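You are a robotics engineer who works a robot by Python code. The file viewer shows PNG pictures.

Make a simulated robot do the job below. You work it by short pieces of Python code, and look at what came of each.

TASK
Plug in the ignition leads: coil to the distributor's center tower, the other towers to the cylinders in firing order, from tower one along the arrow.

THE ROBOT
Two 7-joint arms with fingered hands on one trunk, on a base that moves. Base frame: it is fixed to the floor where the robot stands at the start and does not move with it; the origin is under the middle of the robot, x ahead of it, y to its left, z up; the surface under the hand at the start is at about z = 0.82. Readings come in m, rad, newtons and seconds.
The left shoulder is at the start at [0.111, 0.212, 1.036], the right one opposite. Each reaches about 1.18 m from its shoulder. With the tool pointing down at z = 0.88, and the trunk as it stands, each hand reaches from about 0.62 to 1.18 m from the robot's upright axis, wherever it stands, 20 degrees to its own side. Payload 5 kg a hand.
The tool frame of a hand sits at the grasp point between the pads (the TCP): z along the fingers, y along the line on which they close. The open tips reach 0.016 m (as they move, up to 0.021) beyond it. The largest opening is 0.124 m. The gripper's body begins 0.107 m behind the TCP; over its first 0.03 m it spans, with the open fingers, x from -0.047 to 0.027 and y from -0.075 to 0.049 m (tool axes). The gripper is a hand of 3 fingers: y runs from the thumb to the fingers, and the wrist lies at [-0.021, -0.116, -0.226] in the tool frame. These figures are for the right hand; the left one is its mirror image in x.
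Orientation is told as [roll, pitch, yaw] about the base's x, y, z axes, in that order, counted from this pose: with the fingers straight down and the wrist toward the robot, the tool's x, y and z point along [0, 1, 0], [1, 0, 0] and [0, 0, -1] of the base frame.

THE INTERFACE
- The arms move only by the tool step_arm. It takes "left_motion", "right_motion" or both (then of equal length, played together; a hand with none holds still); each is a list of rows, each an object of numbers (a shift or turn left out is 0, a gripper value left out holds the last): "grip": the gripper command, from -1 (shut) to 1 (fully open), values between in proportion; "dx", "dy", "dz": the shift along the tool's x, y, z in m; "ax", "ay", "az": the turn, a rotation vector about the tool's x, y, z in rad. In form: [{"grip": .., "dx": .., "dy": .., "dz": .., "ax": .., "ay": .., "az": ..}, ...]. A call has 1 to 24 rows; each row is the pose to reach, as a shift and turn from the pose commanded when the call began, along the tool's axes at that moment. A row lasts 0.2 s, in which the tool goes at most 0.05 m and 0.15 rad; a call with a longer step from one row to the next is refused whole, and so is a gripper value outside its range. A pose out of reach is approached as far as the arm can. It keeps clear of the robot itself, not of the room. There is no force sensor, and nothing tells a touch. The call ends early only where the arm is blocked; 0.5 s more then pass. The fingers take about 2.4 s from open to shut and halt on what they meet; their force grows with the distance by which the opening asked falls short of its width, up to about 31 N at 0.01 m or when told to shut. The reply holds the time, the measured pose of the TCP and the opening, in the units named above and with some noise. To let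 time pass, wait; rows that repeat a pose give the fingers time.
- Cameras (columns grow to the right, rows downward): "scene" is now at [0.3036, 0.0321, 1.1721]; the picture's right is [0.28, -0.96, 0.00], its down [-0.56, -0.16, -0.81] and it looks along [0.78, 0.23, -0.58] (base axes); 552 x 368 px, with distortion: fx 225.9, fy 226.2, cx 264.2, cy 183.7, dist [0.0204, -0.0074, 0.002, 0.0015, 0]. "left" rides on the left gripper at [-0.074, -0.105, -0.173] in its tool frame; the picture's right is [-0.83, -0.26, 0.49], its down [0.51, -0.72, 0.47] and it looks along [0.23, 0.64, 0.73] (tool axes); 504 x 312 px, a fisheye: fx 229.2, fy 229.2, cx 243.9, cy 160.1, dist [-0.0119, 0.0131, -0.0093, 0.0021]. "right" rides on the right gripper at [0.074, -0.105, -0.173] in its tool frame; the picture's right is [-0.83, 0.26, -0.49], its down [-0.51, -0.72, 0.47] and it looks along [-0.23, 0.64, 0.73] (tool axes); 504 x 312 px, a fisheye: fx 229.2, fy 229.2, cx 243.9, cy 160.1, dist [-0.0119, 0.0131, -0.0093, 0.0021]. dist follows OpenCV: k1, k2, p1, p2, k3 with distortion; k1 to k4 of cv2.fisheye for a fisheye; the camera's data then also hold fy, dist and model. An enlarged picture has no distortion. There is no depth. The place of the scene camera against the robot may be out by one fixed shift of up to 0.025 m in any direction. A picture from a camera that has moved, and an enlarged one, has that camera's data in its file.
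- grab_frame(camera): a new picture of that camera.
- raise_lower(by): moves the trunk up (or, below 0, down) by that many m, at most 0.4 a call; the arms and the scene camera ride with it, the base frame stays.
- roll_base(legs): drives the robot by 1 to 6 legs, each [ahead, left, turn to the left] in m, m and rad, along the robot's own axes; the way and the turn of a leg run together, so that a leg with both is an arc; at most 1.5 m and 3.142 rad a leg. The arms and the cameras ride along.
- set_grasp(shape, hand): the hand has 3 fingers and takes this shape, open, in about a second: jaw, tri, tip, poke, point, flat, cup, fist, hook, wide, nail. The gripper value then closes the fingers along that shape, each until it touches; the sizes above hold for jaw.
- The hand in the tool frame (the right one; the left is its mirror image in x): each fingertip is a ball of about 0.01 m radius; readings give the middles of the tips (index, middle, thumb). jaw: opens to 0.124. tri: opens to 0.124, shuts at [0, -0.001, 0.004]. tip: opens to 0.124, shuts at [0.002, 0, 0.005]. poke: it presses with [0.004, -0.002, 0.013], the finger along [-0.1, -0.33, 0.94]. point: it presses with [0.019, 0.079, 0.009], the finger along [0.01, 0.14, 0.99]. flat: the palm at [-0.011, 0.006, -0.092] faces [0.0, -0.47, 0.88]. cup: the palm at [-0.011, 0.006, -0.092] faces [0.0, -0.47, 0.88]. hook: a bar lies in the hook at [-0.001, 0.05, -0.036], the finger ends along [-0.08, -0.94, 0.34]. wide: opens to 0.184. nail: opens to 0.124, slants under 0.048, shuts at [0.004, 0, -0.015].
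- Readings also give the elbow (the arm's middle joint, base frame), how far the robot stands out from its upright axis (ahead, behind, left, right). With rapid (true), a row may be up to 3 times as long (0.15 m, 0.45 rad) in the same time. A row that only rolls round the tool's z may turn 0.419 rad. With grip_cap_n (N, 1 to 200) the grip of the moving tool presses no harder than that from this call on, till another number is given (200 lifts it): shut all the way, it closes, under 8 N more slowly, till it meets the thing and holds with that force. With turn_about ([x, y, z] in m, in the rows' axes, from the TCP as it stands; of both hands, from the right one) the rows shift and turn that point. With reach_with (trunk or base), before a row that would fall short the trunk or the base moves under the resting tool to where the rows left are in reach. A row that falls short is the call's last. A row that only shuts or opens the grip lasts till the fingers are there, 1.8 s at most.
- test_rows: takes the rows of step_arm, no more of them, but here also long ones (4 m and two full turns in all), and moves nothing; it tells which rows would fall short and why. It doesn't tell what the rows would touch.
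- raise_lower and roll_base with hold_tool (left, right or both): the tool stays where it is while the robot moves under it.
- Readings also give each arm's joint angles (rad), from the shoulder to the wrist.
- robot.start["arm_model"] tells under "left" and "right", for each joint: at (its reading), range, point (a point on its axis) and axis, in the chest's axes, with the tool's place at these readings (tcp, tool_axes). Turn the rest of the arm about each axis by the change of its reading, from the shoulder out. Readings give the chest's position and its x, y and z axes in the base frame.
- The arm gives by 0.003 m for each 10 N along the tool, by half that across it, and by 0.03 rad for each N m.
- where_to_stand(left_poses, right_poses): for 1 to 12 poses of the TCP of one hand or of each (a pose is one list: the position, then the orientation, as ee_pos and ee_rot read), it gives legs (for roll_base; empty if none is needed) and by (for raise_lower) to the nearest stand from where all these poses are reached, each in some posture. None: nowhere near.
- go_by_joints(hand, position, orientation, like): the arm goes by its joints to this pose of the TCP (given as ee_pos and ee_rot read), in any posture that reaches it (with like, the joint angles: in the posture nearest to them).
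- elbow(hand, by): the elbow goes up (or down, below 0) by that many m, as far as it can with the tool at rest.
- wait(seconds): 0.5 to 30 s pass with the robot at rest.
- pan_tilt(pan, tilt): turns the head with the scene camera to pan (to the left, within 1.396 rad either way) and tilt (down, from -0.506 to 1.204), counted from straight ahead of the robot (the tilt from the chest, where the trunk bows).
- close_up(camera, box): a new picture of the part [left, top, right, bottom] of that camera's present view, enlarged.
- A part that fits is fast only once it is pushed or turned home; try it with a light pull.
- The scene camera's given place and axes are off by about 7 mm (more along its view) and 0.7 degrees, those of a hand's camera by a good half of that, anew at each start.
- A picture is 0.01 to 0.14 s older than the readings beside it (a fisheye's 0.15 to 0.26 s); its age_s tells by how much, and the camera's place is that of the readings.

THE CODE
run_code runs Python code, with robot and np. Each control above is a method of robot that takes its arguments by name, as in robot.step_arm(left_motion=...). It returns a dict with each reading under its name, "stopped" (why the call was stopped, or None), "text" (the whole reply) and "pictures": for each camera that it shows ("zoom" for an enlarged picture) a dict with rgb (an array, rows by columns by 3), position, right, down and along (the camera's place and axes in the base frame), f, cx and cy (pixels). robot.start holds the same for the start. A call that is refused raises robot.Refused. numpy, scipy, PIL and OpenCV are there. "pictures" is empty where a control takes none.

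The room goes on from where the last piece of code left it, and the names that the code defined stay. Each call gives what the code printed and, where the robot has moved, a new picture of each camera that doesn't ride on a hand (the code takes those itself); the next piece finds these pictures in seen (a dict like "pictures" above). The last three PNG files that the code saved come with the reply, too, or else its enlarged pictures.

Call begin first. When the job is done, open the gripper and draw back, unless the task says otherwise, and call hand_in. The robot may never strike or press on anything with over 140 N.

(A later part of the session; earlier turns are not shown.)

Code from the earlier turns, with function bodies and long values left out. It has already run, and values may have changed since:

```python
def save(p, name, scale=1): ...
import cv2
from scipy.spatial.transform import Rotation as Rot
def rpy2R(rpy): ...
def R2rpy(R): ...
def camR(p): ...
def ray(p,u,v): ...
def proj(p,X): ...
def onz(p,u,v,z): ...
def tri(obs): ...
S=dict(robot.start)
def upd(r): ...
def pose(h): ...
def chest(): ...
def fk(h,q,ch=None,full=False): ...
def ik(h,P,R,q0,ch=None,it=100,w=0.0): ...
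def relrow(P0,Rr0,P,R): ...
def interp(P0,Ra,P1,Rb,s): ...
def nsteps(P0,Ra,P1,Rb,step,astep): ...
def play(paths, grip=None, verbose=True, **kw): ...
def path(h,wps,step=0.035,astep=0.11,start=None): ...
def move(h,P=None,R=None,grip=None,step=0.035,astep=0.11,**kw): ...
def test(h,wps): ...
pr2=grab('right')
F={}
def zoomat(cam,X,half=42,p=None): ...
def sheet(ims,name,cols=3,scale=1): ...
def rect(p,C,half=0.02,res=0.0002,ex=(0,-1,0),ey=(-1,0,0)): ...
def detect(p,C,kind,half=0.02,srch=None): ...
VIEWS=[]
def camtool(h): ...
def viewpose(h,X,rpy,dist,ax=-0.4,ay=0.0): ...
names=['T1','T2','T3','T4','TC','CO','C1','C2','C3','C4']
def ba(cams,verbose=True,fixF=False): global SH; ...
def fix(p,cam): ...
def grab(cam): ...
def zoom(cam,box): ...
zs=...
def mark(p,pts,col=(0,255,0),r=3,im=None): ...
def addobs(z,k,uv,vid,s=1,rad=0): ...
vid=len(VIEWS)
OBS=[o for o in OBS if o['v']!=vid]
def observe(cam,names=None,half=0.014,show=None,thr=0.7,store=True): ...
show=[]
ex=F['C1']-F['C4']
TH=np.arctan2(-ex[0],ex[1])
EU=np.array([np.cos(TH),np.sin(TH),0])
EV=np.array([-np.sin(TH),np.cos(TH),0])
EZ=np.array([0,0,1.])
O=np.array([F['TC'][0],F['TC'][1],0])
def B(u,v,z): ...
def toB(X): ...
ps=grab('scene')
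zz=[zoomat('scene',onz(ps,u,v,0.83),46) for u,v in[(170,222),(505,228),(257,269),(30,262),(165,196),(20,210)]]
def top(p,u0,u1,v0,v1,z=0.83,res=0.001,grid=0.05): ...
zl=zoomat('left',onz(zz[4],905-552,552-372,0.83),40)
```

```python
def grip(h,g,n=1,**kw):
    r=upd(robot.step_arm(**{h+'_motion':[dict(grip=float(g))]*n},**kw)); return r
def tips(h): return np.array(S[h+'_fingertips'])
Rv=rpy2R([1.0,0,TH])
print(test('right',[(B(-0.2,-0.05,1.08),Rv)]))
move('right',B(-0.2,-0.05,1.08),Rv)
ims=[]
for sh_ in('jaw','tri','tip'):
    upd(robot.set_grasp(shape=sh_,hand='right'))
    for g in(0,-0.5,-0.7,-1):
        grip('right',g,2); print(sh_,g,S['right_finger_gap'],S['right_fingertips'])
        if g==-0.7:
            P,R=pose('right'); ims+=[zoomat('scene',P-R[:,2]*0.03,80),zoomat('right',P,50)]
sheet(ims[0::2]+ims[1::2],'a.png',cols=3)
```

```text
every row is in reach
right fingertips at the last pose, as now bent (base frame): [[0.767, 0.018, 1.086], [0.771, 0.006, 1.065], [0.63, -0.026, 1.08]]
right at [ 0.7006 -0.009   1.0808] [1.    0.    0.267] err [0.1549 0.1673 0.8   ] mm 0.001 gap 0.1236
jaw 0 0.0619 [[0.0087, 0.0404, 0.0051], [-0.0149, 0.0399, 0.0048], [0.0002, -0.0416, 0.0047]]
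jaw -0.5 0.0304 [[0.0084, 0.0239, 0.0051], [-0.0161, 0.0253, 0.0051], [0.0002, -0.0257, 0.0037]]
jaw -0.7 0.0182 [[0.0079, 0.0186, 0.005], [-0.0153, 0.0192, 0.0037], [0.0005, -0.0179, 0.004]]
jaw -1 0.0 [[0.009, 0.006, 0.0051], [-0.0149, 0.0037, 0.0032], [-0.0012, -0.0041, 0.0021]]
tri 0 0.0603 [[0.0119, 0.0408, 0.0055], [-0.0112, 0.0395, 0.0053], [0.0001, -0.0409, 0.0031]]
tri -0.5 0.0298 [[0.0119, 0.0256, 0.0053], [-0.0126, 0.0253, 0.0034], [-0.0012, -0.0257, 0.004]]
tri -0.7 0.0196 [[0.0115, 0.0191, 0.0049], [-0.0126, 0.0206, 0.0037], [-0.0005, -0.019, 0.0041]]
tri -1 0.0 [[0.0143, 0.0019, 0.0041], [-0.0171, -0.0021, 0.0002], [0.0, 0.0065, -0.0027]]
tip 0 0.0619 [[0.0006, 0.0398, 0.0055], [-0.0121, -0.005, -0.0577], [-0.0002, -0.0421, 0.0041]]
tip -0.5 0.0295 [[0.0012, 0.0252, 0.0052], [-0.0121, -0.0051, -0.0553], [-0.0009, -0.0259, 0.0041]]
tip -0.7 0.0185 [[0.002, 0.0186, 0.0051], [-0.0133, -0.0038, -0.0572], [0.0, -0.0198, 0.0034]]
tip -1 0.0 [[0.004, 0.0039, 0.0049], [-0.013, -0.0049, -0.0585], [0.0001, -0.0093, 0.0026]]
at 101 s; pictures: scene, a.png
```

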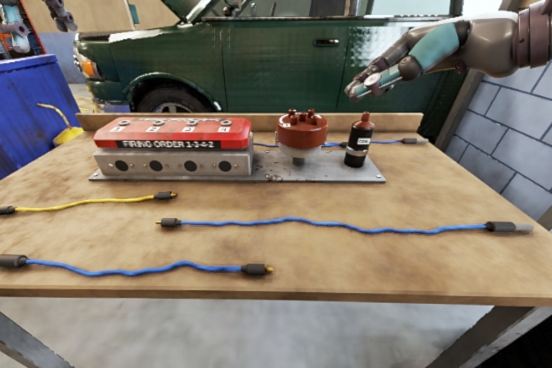

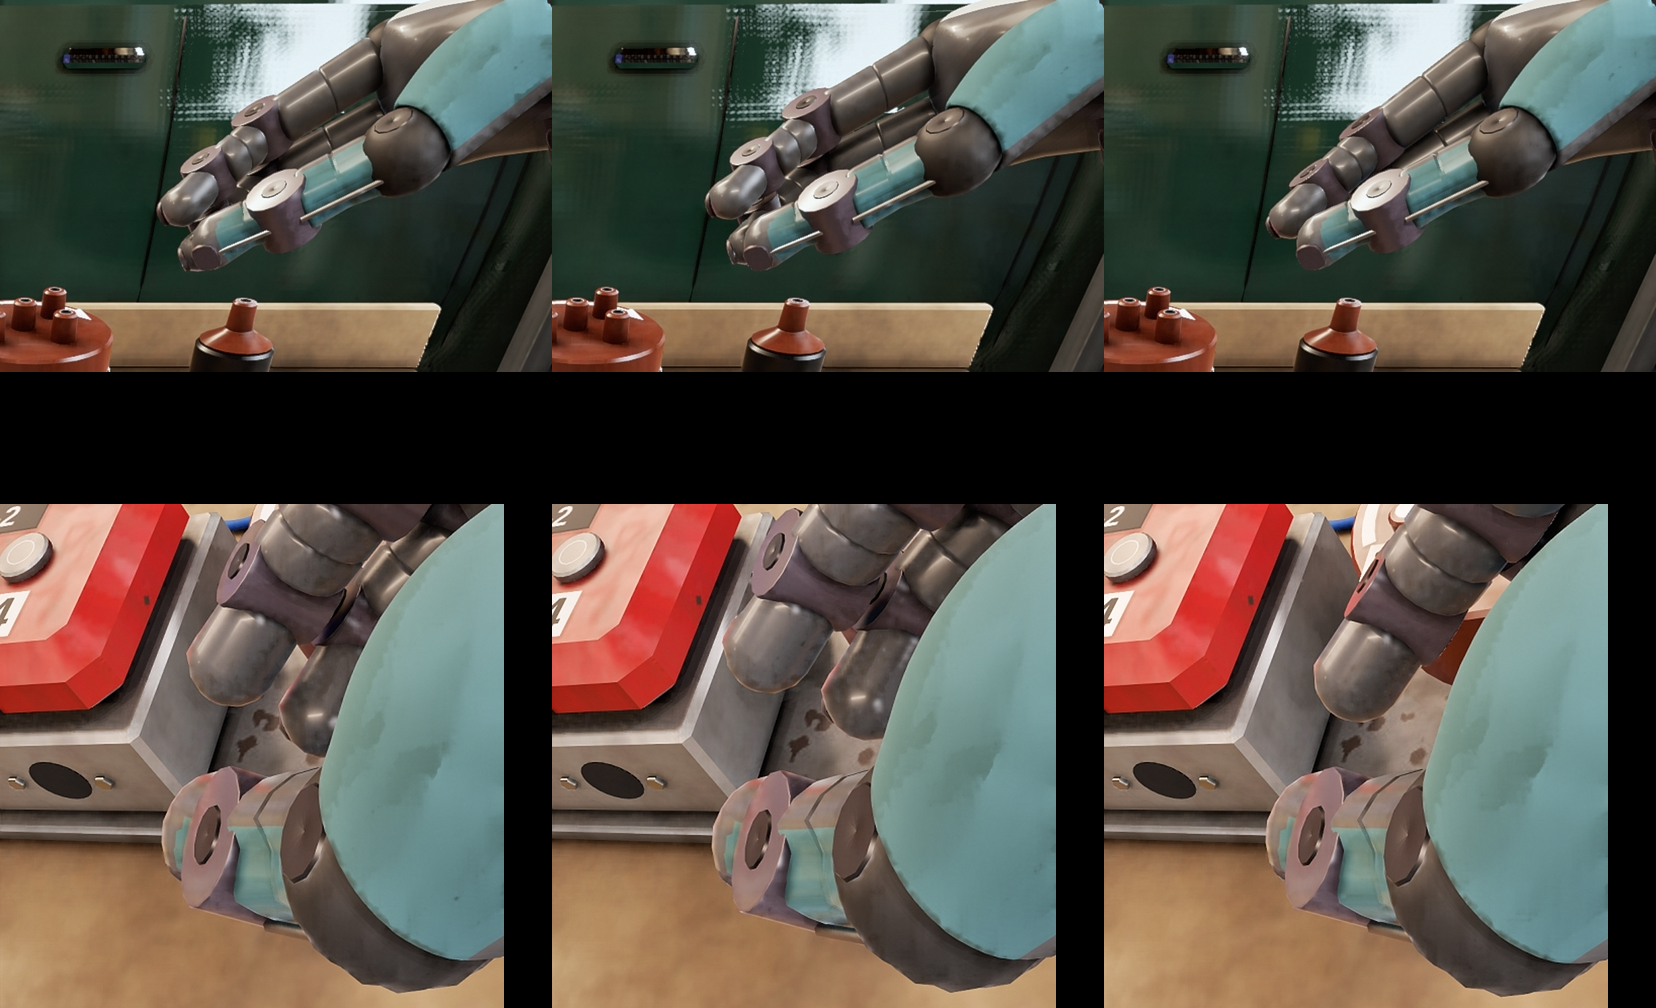

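```python
grip('right',-0.2,1)
move('right',[0.80,-0.25,1.15],rpy2R([0.2,-0.3,0.0]))
upd(robot.set_grasp(shape='tip',hand='left')); grip('left',-0.2,1)
move('left',[0.78,0.35,1.15],rpy2R([-0.2,-0.3,0.0]))
r=upd(robot.raise_lower(by=0.12)); print(S['chest position'],S['chest axes'],S['trunk travel left (down, up)'],S['stands out'])
def base(): 
    x,y,h=S['robot x, y, heading']; b=toB([x,y,0]); return np.array([b[0],b[1],h-TH])
def drive(u,v,dh=0.0,**kw):
    x,y,h=S['robot x, y, heading']; T=B(u,v,0); d=np.array([T[0]-x,T[1]-y]); dth=TH+dh-h
    c,s=np.cos(h),np.sin(h); l=np.array([c*d[0]+s*d[1],-s*d[0]+c*d[1]])
    legs=[]
    if np.linalg.norm(l)>0.004: legs.append([float(l[0]),float(l[1]),0.0])
    if abs(dth)>0.02: legs.append([0.0,0.0,float(dth)])
    if not legs: return
    r=upd(robot.roll_base(legs=legs,**kw)); print('base',base()); return r
print(base())
drive(-0.92,0.144,0); drive(-0.92,0.48,0)
upd(robot.pan_tilt(pan=0.0,tilt=0.6)); upd(robot.wait(seconds=0.5))
o=observe('scene',store=False)
for k in o: print(k,(toB(o[k])-toB(F[k]))*1000)
print(toB(grab('scene')['position']))
```

```text
right at [ 0.7993 -0.2499  1.15  ] [ 0.203 -0.3   -0.001] err [-0.7  0.1  0. ] mm 0.003 gap 0.0473
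left at [0.7796 0.3513 1.1493] [-0.2   -0.304  0.003] err [-0.4  1.3 -0.7] mm 0.005 gap 0.0498
[0.0712, 0.0009, 1.1675] [[0.8428, -0.0001, -0.5383], [0.0, 1.0, -0.0001], [0.5383, 0.0001, 0.8428]] [-0.35, 0.214] [0.852, 0.284, 0.694, 0.633]
[-0.8686  0.1431 -0.268 ]
base [-0.9234  0.1452  0.01  ]
base [-0.9216  0.4768  0.01  ]
CO [ 0.0524 -0.1764  0.    ]
C1 [ 0.0431 -0.1649  0.    ]
C2 [ 0.1055 -0.0231  0.    ]
C3 [0.0054 0.0792 0.    ]
C4 [ 0.2834 -0.1309  0.    ]
[-0.649   0.469   1.2958]
at 119 s; pictures: scene, 281_zoom.png, 282_zoom.png, 283_zoom.png
```

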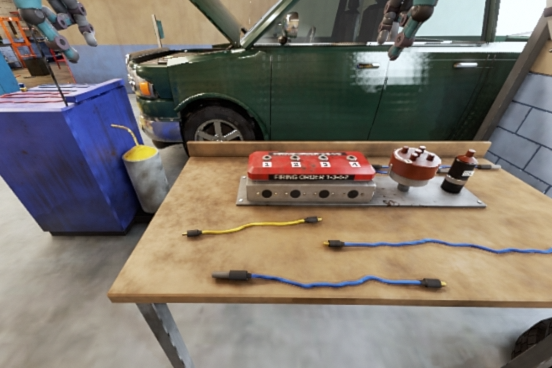

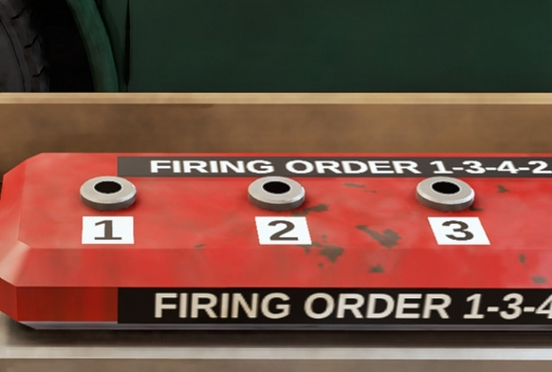

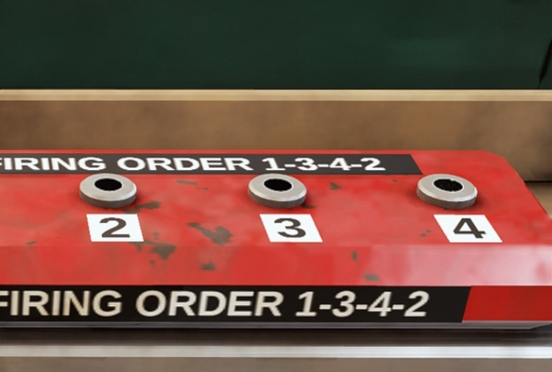

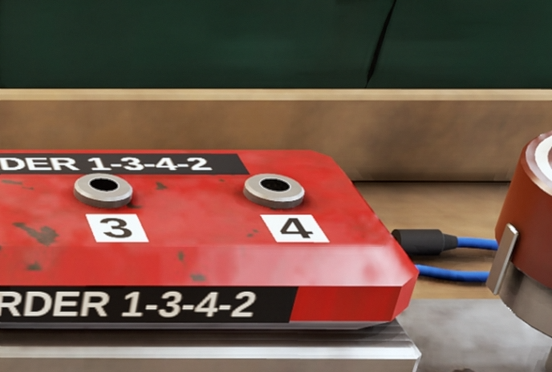

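```python
ps=grab('scene')
z2=[zoomat('scene',B(u,v,0.83),46,ps) for u,v in[(-0.24,0.29),(-0.335,0.55),(-0.35,0.105),(-0.15,0.335),(-0.21,0.68)]]
def crop(p,X,half=0.04,n=500):
    # re-aimed pinhole crop around X
    d=np.array(X)-p['position']; dist=np.linalg.norm(d); a=d/dist
    r=np.cross(a,EZ) if abs(a[2])<0.97 else np.cross(a,EU); r/=np.linalg.norm(r); dn=np.cross(a,r); f=n/2/(half/dist)
    g=(np.arange(n)-(n-1)/2)/f; gx,gy=np.meshgrid(g,g); Xs=p['position']+a+gx[...,None]*r+gy[...,None]*dn
    uv=proj(p,Xs.reshape(-1,3)).reshape(n,n,2).astype(np.float32)
    return dict(rgb=cv2.remap(p['rgb'],uv[...,0],uv[...,1],cv2.INTER_CUBIC),position=p['position'],right=r,down=dn,along=a,f=f,cx=(n-1)/2,cy=(n-1)/2)
cs=[crop(zz[0],B(-0.24,0.29,0.83)),crop(zz[2],B(-0.35,0.105,0.83)),crop(zz[4],B(-0.15,0.335,0.83)),crop(z2[0],B(-0.24,0.29,0.83)),crop(z2[2],B(-0.35,0.105,0.83)),crop(z2[3],B(-0.15,0.335,0.83))]
sheet(cs,'a.png')
cs2=[crop(z2[1],B(-0.335,0.555,0.83),0.06),crop(z2[4],B(-0.21,0.68,0.83)),crop(zz[1],B(-0.24,-0.395,0.83),0.06)]
sheet(cs2,'b.png')
```

```text
at 119 s; pictures: a.png, b.png
```

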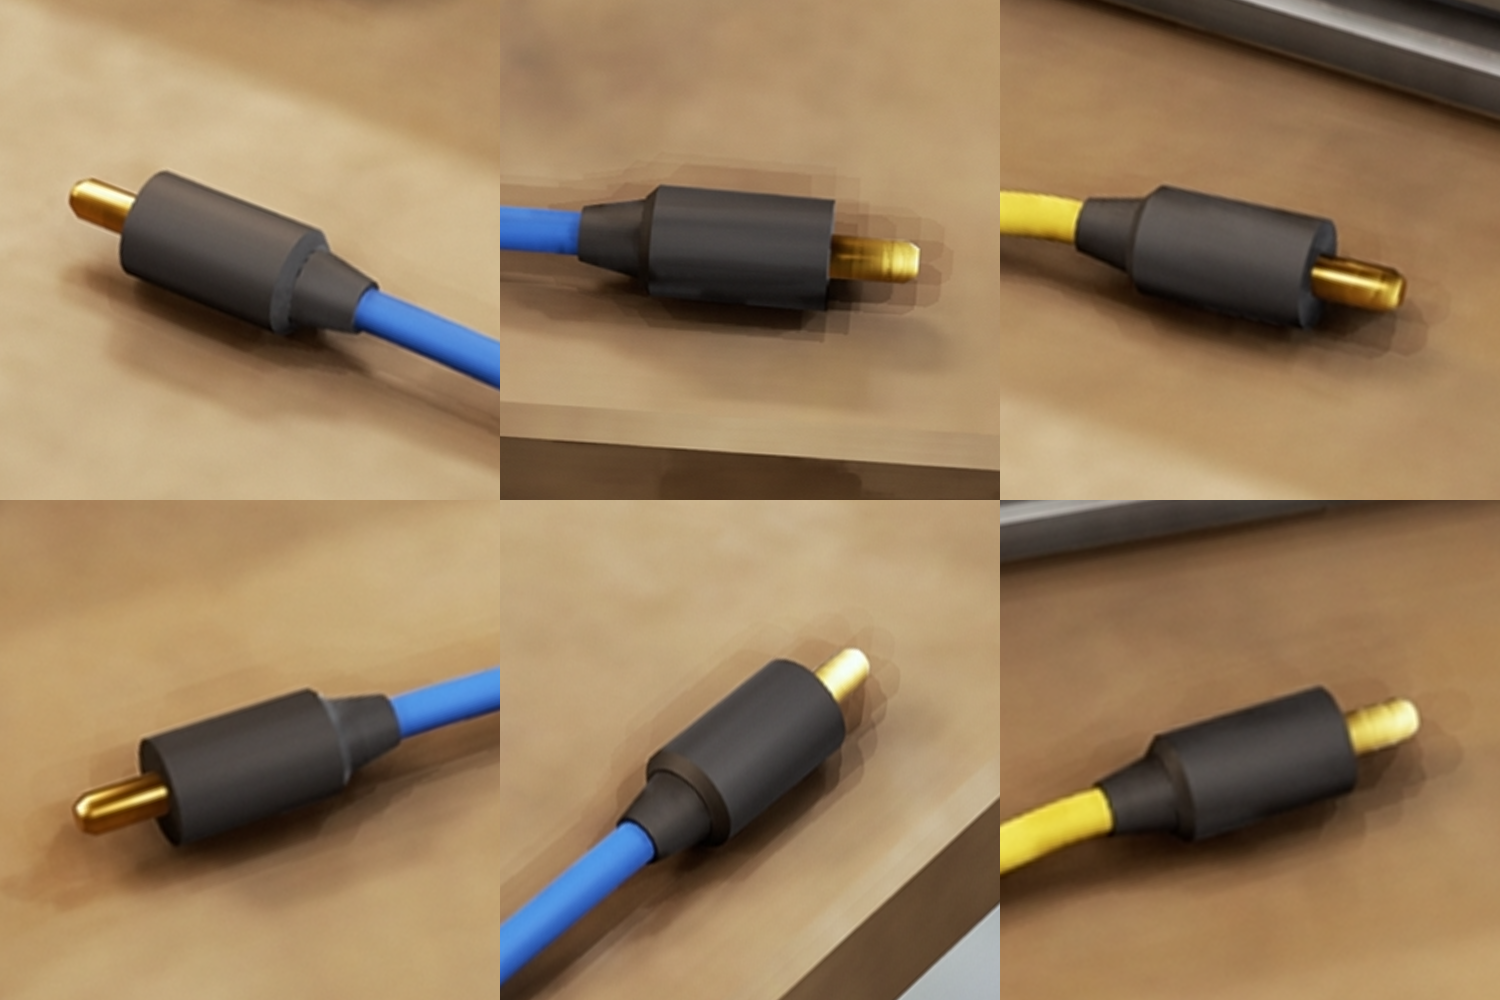

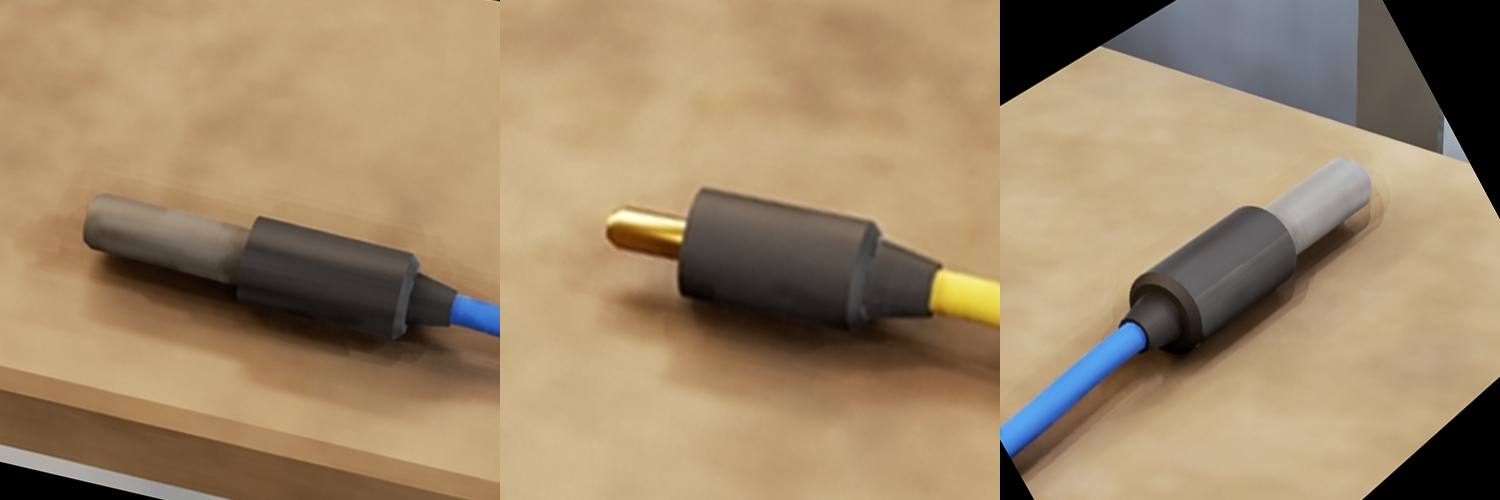

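```python
from scipy.ndimage import map_coordinates, gaussian_filter
MOD={'P':dict(r=0.009,L=0.028,pr=0.0033,pl=0.0145,ch=0.0013,c0=0.030,c1=0.040,cr0=0.0063,cr1=0.0044),
     'S':dict(r=0.011,L=0.038,pr=0.0069,pl=0.040,ch=0.0015,c0=0.040,c1=0.050,cr0=0.0066,cr1=0.0044)}
def unit(v): v=np.array(v,float); return v/np.linalg.norm(v)
def samples(m,X,d,cam):
    view=unit(X-cam); w=unit(np.cross(d,view)); t=np.cross(w,d)  # t: toward view dir, perp. to axis
    c=d@view; pts=[]; nrm=[]
    sgn=-np.sign(c) if c!=0 else 1   # rim half that lies further along +d in the picture
    sn=np.sqrt(max(1e-6,1-c*c))
    for sg in(1,-1):
        for s in np.linspace(-m['L']+0.001,-0.001,12): pts.append(X+d*s+sg*w*m['r']); nrm.append(sg*w)
        s0=0.0015+max(0,c)/sn*m['r']
        if s0<m['pl']-m['ch']-0.002:
            for s in np.linspace(s0,m['pl']-m['ch']-0.0005,10): pts.append(X+d*s+sg*w*m['pr']); nrm.append(sg*w)
        s0=m['c0']+0.001+max(0,-c)/sn*m['r']*0.8
        if s0<m['c1']-0.002:
            for s in np.linspace(s0,m['c1']-0.001,4):
                pts.append(X-d*s+sg*w*np.interp(s,[m['c0'],m['c1']],[m['cr0'],m['cr1']])); nrm.append(sg*w)
    dp=unit(d-view*c)
    for a in np.linspace(-1.25,1.25,14):
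        if c<0 and abs(np.sin(a))*m['r']<m['pr']*1.2: continue
        e=np.sin(a)*w+np.cos(a)*t*sgn; pts.append(X+e*m['r']); nrm.append(unit(np.sin(a)*w*abs(c)+np.cos(a)*dp))
    for a in np.linspace(-0.7,0.7,6):
        rr=m['pr']-m['ch']; e=np.sin(a)*w+np.cos(a)*t*sgn
        if abs(c)<0.7: pts.append(X+d*m['pl']+e*rr); nrm.append(dp)
        else: pts.append(X+d*(m['pl']-m['ch'])+e*m['pr']); nrm.append(unit(np.sin(a)*w*abs(c)+np.cos(a)*dp))
    return np.array(pts),np.array(nrm)
def fitboot(views,kind,X,d,rng=(0.003,0.0015,0.001,0.0007),zfix=None,prior=0.02,verbose=True):
    # views: pictures (position etc. in the frame of X,d). returns face centre X and pin direction d
    m=MOD[kind]; X=np.array(X,float); d=unit(d); Xi,di=X.copy(),d.copy()
    labs=[gaussian_filter(cv2.cvtColor(v['rgb'],cv2.COLOR_RGB2LAB).astype(np.float32),(1.0,1.0,0)) for v in views]
    for rg in rng:
        A=[];b=[];W=[]; e1=unit(np.cross(d,[0.3,0.5,0.8])); e2=np.cross(d,e1)
        for v,lab in zip(views,labs):
            pts,nr=samples(m,X,d,v['position'])
            for P,n in zip(pts,nr):
                vw=unit(P-v['position']); n=unit(n-vw*(n@vw)); ts=np.arange(-rg-0.0004,rg+0.00041,0.0001)
                uv=proj(v,P+ts[:,None]*n); H,Wd=lab.shape[:2]
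                if uv.min()<1 or uv[:,0].max()>Wd-2 or uv[:,1].max()>H-2: continue
                pr_=np.stack([map_coordinates(lab[...,c],[uv[:,1],uv[:,0]],order=1) for c in range(3)],1)*[1,1.5,1.5]
                g=np.linalg.norm(pr_[6:]-pr_[:-6],axis=1); tt=ts[3:-3]; gw=g*np.exp(-0.5*(tt/(rg*1.0))**2); i=gw.argmax()
                if g[i]<7 or i==0 or i==len(g)-1: continue
                A.append(np.r_[n,n@np.cross(e1,P-X),n@np.cross(e2,P-X)]); b.append(tt[i]); W.append(min(1,g[i]/30))
        A=np.array(A);b=np.array(b);W=np.array(W); x=np.zeros(5)
        Ap=np.diag([1,1,1,0.02,0.02])*np.sqrt(prior); bp=Ap@np.r_[Xi-X,np.cross(d,di)@e1,np.cross(d,di)@e2]
        if zfix is not None:
            Ap=np.vstack([Ap,[0,0,10,0,0],np.r_[0,0,0,np.cross(e1,d)[2],np.cross(e2,d)[2]]*0.3]); bp=np.r_[bp,10*(zfix-X[2]),-d[2]*0.3]
        for it in range(12):
            r=b-A@x; w=np.sqrt(W/(1+(r/max(0.00025,rg*0.5*0.75**it))**2)**2)
            x=np.linalg.lstsq(np.vstack([A*w[:,None],Ap]),np.r_[b*w,bp],rcond=None)[0]
        X=X+x[:3]; d=Rot.from_rotvec(x[3]*e1+x[4]*e2).apply(d)
    r=b-A@x
    if verbose: print('fit n',len(b),'inl',int((abs(r)<0.0004).sum()),'med %.2f mm'%(np.median(abs(r))*1000))
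    return X,d
def overlay(v,kind,X,d,im=None,col=(0,255,0)):
    im=v['rgb'].copy() if im is None else im
    pts,_=samples(MOD[kind],X,d,v['position'])
    for u,w in proj(v,pts):
        if abs(u)<3000 and abs(w)<3000: cv2.circle(im,(int(u*16),int(w*16)),22,col,-1,cv2.LINE_AA,4)
    return im
def fromclicks(kind,tipobs,endobs,z=None):
    m=MOD[kind]
    T=tri(tipobs)[0] if z is None else onz(*tipobs[0],z); E=tri(endobs)[0] if z is None else onz(*endobs[0],z)
    d=unit(T-E); mid=(T+E)/2; return mid+d*((m['pl']+m['c1'])/2-m['pl']),d
ims=[];res_={}
for i,(t0,e0,t1,e1) in enumerate([((72,197),(368,310),(80,313),(394,215)),((418,262),(80,232),(360,157),(135,342)),((402,292),(82,222),(414,215),(104,311))]):
    X,d=fromclicks('P',[(cs[i],*t0),(cs[i+3],*t1)],[(cs[i],*e0),(cs[i+3],*e1)])
    X,d=fitboot([cs[i],cs[i+3]],'P',X,d); print(toB(X),d@EU,d@EV,d[2]); res_[i]=(X,d)
    ims+=[overlay(cs[i],'P',X,d),overlay(cs[i+3],'P',X,d)]
sheet(ims[0::2]+ims[1::2],'a.png',scale=0.9)
```

```text
fit n 132 inl 129 med 0.10 mm
[-0.2433  0.3068  0.8303] 0.00706619276981953 0.9998649220459159 -0.014839359213064675
fit n 136 inl 123 med 0.10 mm
[-0.3507  0.0925  0.8306] -0.025781112770640685 -0.9996577282166911 -0.0044452942480586915
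fit n 130 inl 122 med 0.10 mm
[-0.1532  0.3223  0.8317] 0.17065946288080505 -0.9852845530114899 -0.009470867235063544
at 119 s; pictures: a.png
```

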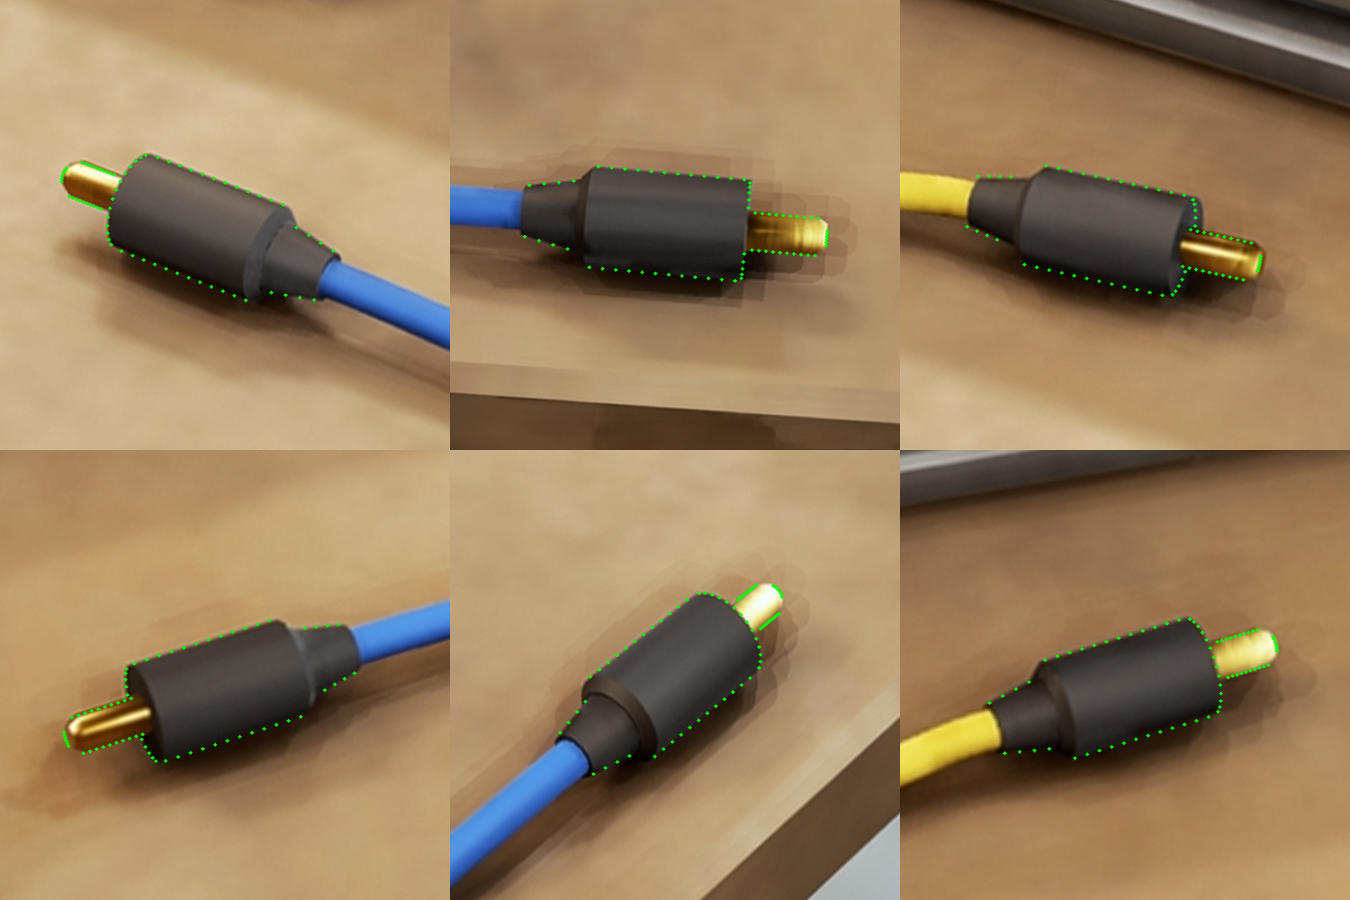

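```python
ZT=0.8218
SG={'right':1,'left':-1}
def Rg(h,d,n,al=np.radians(45),f=1):
    d=unit(d); n=unit(np.array(n,float)-d*(np.dot(n,d)))
    x=f*SG[h]*(-np.cos(al)*d+np.sin(al)*n); z=np.sin(al)*d+np.cos(al)*n
    return np.array([x,np.cross(z,x),z]).T
def az(phi): phi=np.radians(phi); return np.cos(phi)*EU+np.sin(phi)*EV
PIN={'right':np.array([0.001,0,0.0042]),'left':np.array([-0.001,0,0.0042])}
def gv(gap): return float(np.clip(gap/0.062-1,-1,1))
def pickpose(h,kind,X,d,al=45,f=1,s=None,dz=0.0):
    s=s or (0.016 if kind=='P' else 0.022); dh=unit([d[0],d[1],0])
    R=Rg(h,dh,-EZ,np.radians(al),f); G=X-d*s; G[2]=max(G[2],ZT+0.0108)+dz
    return G-R@PIN[h],R
def arminfo(h,P,R,q0=None,ch=None):
    q,e=ik(h,P,R,S[h+'_joint angles'] if q0 is None else q0,ch); _,_,pts,_=fk(h,q,ch,True)
    print(h,'e %.4f'%e,q.round(2),'elbow',toB(pts[3]).round(2),'wrist',toB(pts[6]).round(2)); return q
YR=res_[2]
X,d=fromclicks('P',[(cs2[1],107,228)],[(cs2[1],433,290)],z=ZT+0.009)
YL=fitboot([cs2[1]],'P',X,d,zfix=ZT+0.009); print(toB(YL[0]),YL[1]@EU,YL[1]@EV)
PL,RL=pickpose('left','P',*YL); PR,RR=pickpose('right','P',*YR)
print(R2rpy(RL),R2rpy(RR))
arminfo('left',PL,RL); arminfo('right',PR,RR)
print(test('left',[(PL+[0,0,0.15],RL),(PL,RL)]))
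print(test('right',[(PR+[0,0,0.15],RR),(PR,RR)]))
for h,phi,T in(('left',-90,B(-0.2,0.6,0.88)),('left',-60,B(0,0,1.0)),('right',60,B(0,-0.16,1.0))):
    arminfo(h,T+(0 if T[2]<0.9 else 0.5*EV),Rg(h,-EZ,az(phi)))
print(toB(pose('left')[0]),toB(pose('right')[0]))
```

```text
fit n 65 inl 64 med 0.09 mm
[-0.2132  0.6884  0.8308] -0.17000505765669385 0.9854431888160319
[0.7854 0.     0.4388] [-0.7854  0.      0.4395]
left e 0.0000 [ 2.09  0.57 -1.83  1.94  0.69 -1.98  1.22] elbow [-0.41  0.92  1.13] wrist [-0.27  0.54  0.98]
right e 0.0000 [ 1.68  0.55 -1.34  1.91  0.23 -1.89  0.63] elbow [-0.44  0.05  0.98] wrist [-0.26  0.44  0.98]
every row is in reach
left fingertips at the last pose, as now bent (base frame): [[0.529, 0.7, 0.834], [0.509, 0.652, 0.888], [0.466, 0.669, 0.835]]
every row is in reach
right fingertips at the last pose, as now bent (base frame): [[0.67, 0.391, 0.833], [0.622, 0.405, 0.885], [0.607, 0.362, 0.834]]
left e 0.0000 [ 1.11  0.87 -0.56  2.05  1.06 -0.93  1.04] elbow [-0.64  1.04  0.9 ] wrist [-0.28  0.74  0.99]
left e 0.0001 [ 1.55  0.46 -0.75  1.73  0.49 -1.3   1.62] elbow [-0.45  0.88  0.93] wrist [-0.14  0.58  1.11]
right e 0.0001 [ 1.44  0.58 -0.57  1.76  0.6  -1.27  1.45] elbow [-0.49  0.02  0.92] wrist [-0.14  0.26  1.11]
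[-0.1403  0.8305  1.2689] [-0.1174  0.2304  1.2697]
at 119 s; pictures: scene
```

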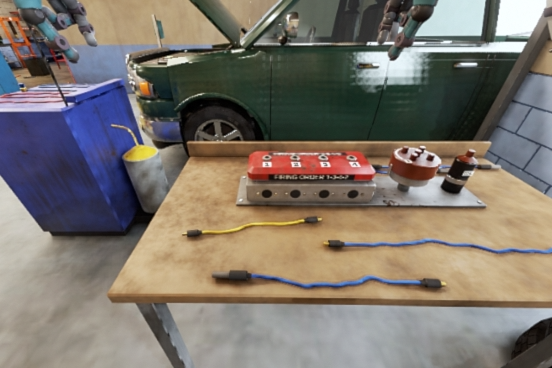

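```python
def settle(h,P,R,tol=0.0005,atol=0.006,n=3,verbose=True):
    for i in range(n):
        P0,Ra=pose(h); e=np.linalg.norm(P-P0); ea=Rot.from_matrix(Ra.T@R).magnitude()
        if e<tol and ea<atol: break
        if e>0.012 or ea>0.08: print('settle: too far',e,ea); break
        r=upd(robot.step_arm(**{h+'_motion':[relrow(P0,Ra,P,R)]*2}))
    P0,Ra=pose(h)
    if verbose: print(h,'settled err',(toB(P0)-toB(P))*1000,'%.3f'%Rot.from_matrix(Ra.T@R).magnitude(),'gap',S[h+'_finger_gap'],'elbow',toB(S[h+'_elbow']).round(2))
def look(cam,X,half=0.045,n=500,p=None):
    p=p or grab(cam); dist=np.linalg.norm(X-p['position'])
    hf=max(half*1.25/dist*229*(1.5 if cam=='scene' else 1),46 if cam=='scene' else 30)
    return crop(zoomat(cam,X,min(hf,150),p),X,half,n)
def drawtips(v,h,im=None):
    im=v['rgb'].copy() if im is None else im; P,R=pose(h)
    for t in tips(h)[[0,2]]:
        X=P+R@t; u,w=proj(v,X); cv2.circle(im,(int(u),int(w)),int(0.01*v['f']/np.linalg.norm(X-v['position'])),(255,0,255),1,cv2.LINE_AA)
    return im
grip('left',gv(0.036))
move('left',PL+[0,0,0.15],RL)
move('left',PL+[0,0,0.03],RL,step=0.025); settle('left',PL+[0,0,0.03],RL)
v1=look('scene',PL+[0,0,0.015]); v2=look('left',PL+[0,0,0.015])
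sheet([drawtips(v,'left',overlay(v,'P',*YL)) for v in(v1,v2)],'a.png'); print(tips('left'))
```

```text
left at [0.5022 0.6818 0.989 ] [ 0.793 -0.005  0.438] err [ 2.2633 -1.0253  2.723 ] mm 0.009 gap 0.0376
left at [0.4969 0.6813 0.8657] [0.78  0.005 0.439] err [-3.0367 -1.5253 -0.577 ] mm 0.007 gap 0.0376
left settled err [-0.4448  0.407  -0.877 ] 0.005 gap 0.0377 elbow [-0.41  0.89  1.24]
[[-0.0002  0.0278  0.0052]
 [ 0.0122 -0.0039 -0.056 ]
 [-0.0003 -0.0285  0.0026]]
at 126 s; pictures: scene, a.png
```

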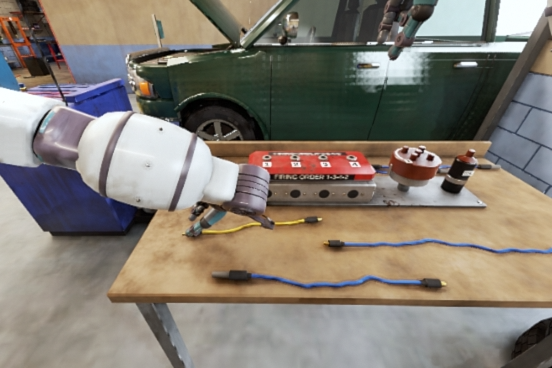

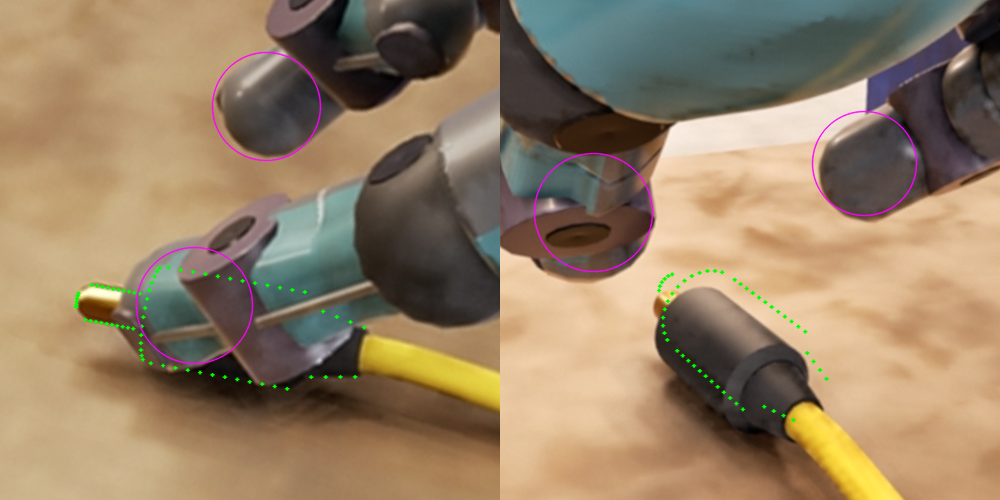

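```python
upd(robot.wait(seconds=0.7)); print((toB(pose('left')[0])-toB(PL+[0,0,0.03]))*1000)
v1=look('scene',PL+[0,0,0.015]); v2=look('left',PL+[0,0,0.015])
sheet([drawtips(v,'left',overlay(v,'P',*YL)) for v in(v1,v2)],'a.png'); print(tips('left'))
X,d=fitboot([cs2[1],v2],'P',*YL,rng=(0.005,0.003,0.0015,0.001)); print((toB(X)-toB(YL[0]))*1000,d-YL[1])
print(S['left_joint angles']); print(toB(fk('left',S['left_joint angles'])[0]),toB(pose('left')[0]))
```

```text
[-0.2784  0.2576 -0.677 ]
[[-0.0002  0.0278  0.0052]
 [ 0.0122 -0.0039 -0.056 ]
 [-0.0003 -0.0285  0.0026]]
fit n 114 inl 94 med 0.13 mm
[ 1.4342  0.4495 -1.7014] [ 0.0241  0.0103 -0.0326]
[2.358, 0.499, -2.096, 1.951, 0.927, -1.826, 1.36]
[-0.2104  0.6705  0.8651] [-0.2104  0.6706  0.8656]
at 127 s; pictures: scene, a.png
```

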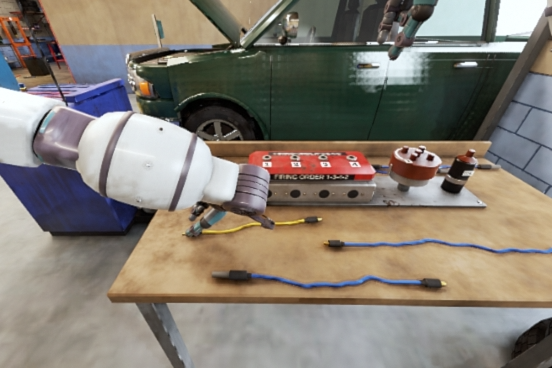

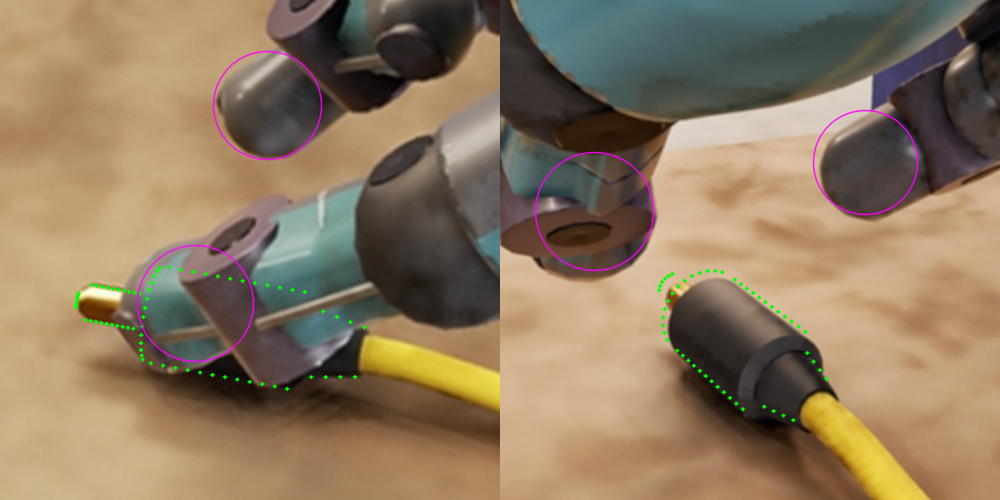

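```python
move('left',PL,RL,step=0.008); settle('left',PL,RL,n=1)
grip('left',gv(0.022),1); r=grip('left',-1,3); print(S['left_finger_gap'],tips('left'))
upd(robot.wait(seconds=0.5))
v1=look('scene',PL); v2=look('left',PL)
sheet([drawtips(v,'left',overlay(v,'P',*YL)) for v in(v1,v2)],'a.png'); print((toB(pose('left')[0])-toB(PL))*1000)
```

```text
left at [0.4995 0.6839 0.8351] [ 0.778 -0.004  0.441] err [-0.4367  1.0747 -1.177 ] mm 0.009 gap 0.0344
left settled err [ 0.8618  0.2556 -0.077 ] 0.005 gap 0.0366 elbow [-0.4   0.89  1.21]
0.0164 [[-0.0031  0.0131  0.0043]
 [ 0.0126 -0.0039 -0.0711]
 [ 0.0023 -0.0148  0.0018]]
[0.7918 0.3785 0.023 ]
at 133 s; pictures: scene, a.png
```

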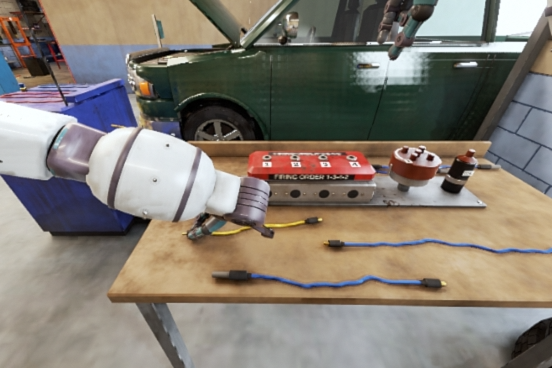

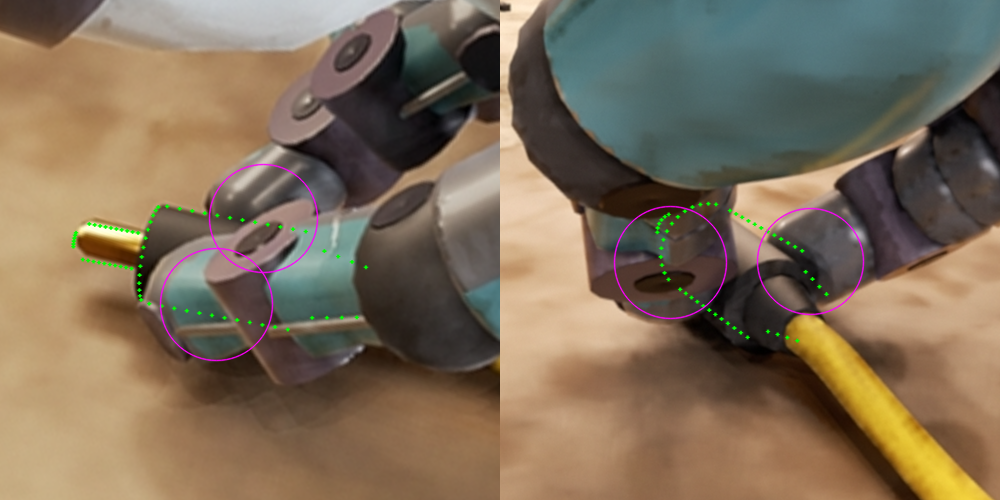

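```python
move('left',PL+[0,0,0.03]-0.005*EV,RL,step=0.008)
upd(robot.wait(seconds=0.5)); P,R=pose('left')
v1=look('scene',P); v2=look('left',P); v3=look('scene',B(-0.18,0.53,0.85),0.2)
sheet([drawtips(v,'left') for v in(v1,v2)]+[v3],'a.png'); print(S['left_finger_gap'],tips('left'))
```

```text
left at [0.5025 0.6791 0.8664] [0.789 0.004 0.44 ] err [1.2393 1.0962 0.123 ] mm 0.006 gap 0.0152
0.0149 [[-0.0036  0.0145  0.0046]
 [ 0.0132 -0.0022 -0.0703]
 [-0.0046 -0.0135  0.0021]]
at 135 s; pictures: scene, a.png
```

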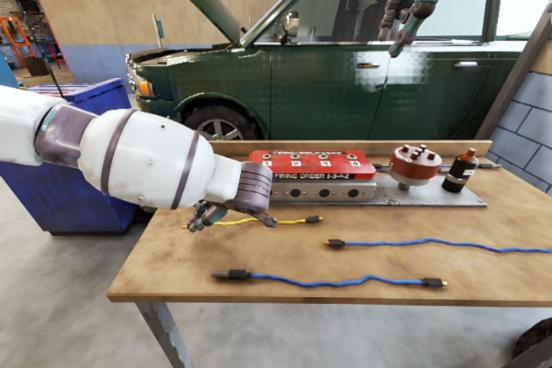

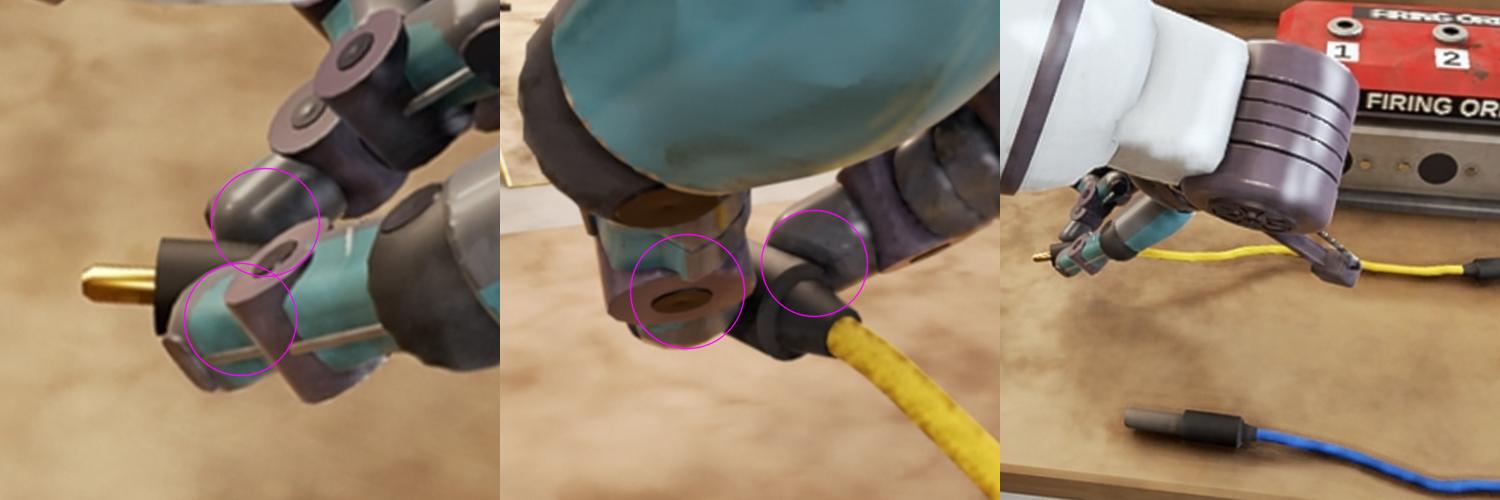

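```python
R1=Rg('left',-EZ,az(-80)); P1=B(-0.20,0.63,0.90)
print(test('left',[(P1,R1)]))
move('left',P1,R1,step=0.02,astep=0.08)
upd(robot.wait(seconds=0.5)); P,R=pose('left')
v1=look('scene',P); v2=look('left',P); v3=look('scene',B(-0.18,0.53,0.88),0.25)
sheet([drawtips(v,'left') for v in(v1,v2)]+[v3],'a.png'); print(S['left_finger_gap'],tips('left'),toB(S['left_elbow']))
```

```text
every row is in reach
left fingertips at the last pose, as now bent (base frame): [[0.534, 0.647, 0.9], [0.492, 0.698, 0.941], [0.508, 0.635, 0.902]]
left at [0.5184 0.6462 0.9011] [-0.788  0.001  0.435] err [-1.9751 -0.3574  1.1   ] mm 0.008 gap 0.0154
0.0154 [[-0.0027  0.0147  0.0041]
 [ 0.0132 -0.0022 -0.0703]
 [-0.0002 -0.0138  0.0022]] [-0.6226  1.1153  1.1288]
at 141 s; pictures: scene, a.png
```

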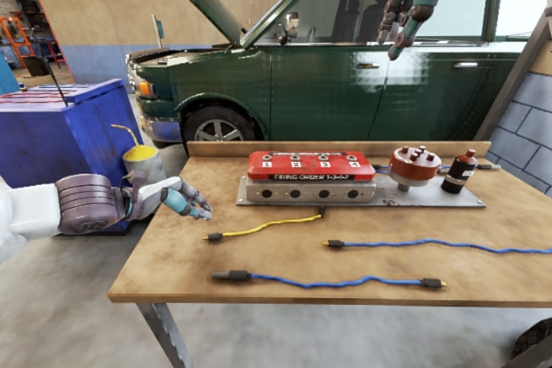

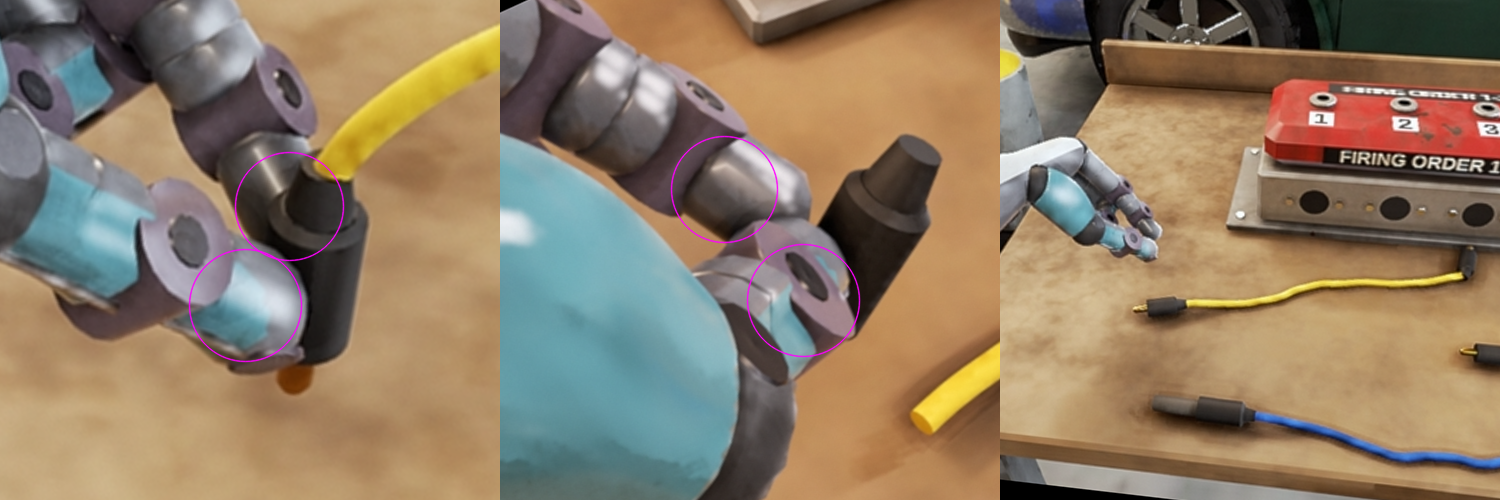

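```python
upd(robot.wait(seconds=0.5))
ps=grab('scene')
a=look('scene',onz(ps,214,237,0.83)); b=look('scene',onz(ps,322,212,0.83),0.06)
ims=[a,b]
move('left',B(-0.25,0.60,0.98),Rg('left',-EZ,az(-80)))
for sh_ in('tip','nail'):
    upd(robot.set_grasp(shape=sh_,hand='left'))
    for g in(0.03,0.018,0.008):
        grip('left',gv(g),2); upd(robot.wait(seconds=0.5)); print(sh_,g,S['left_finger_gap'],S['left_fingertips'])
        if g<0.02:
            P,R=pose('left'); ims.append(drawtips(look('scene',P-R[:,2]*0.02,0.06),'left'))
sheet(ims,'a.png')
```

```text
left at [0.4785 0.6043 0.9778] [-0.789 -0.004  0.445] err [-1.6043 -0.0879 -2.2   ] mm 0.006 gap 0.0
tip 0.03 0.0305 [[-0.0023, 0.0251, 0.0048], [0.0129, -0.0054, -0.056], [-0.0001, -0.0263, 0.0036]]
tip 0.018 0.0176 [[-0.0021, 0.0185, 0.0045], [0.0129, -0.0049, -0.0564], [0.0007, -0.0203, 0.0042]]
tip 0.008 0.0077 [[-0.0034, 0.014, 0.0058], [0.0127, -0.0041, -0.0576], [0.0001, -0.0157, 0.0034]]
nail 0.03 0.0316 [[-0.0037, 0.025, -0.014], [0.0126, -0.004, -0.056], [-0.0029, -0.0256, -0.0158]]
nail 0.018 0.018 [[-0.0051, 0.0193, -0.0138], [0.0133, -0.0043, -0.0565], [-0.0032, -0.02, -0.0169]]
nail 0.008 0.0081 [[-0.0055, 0.014, -0.0141], [0.0132, -0.0043, -0.0561], [-0.0031, -0.0155, -0.0155]]
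at 159 s; pictures: scene, a.png
```

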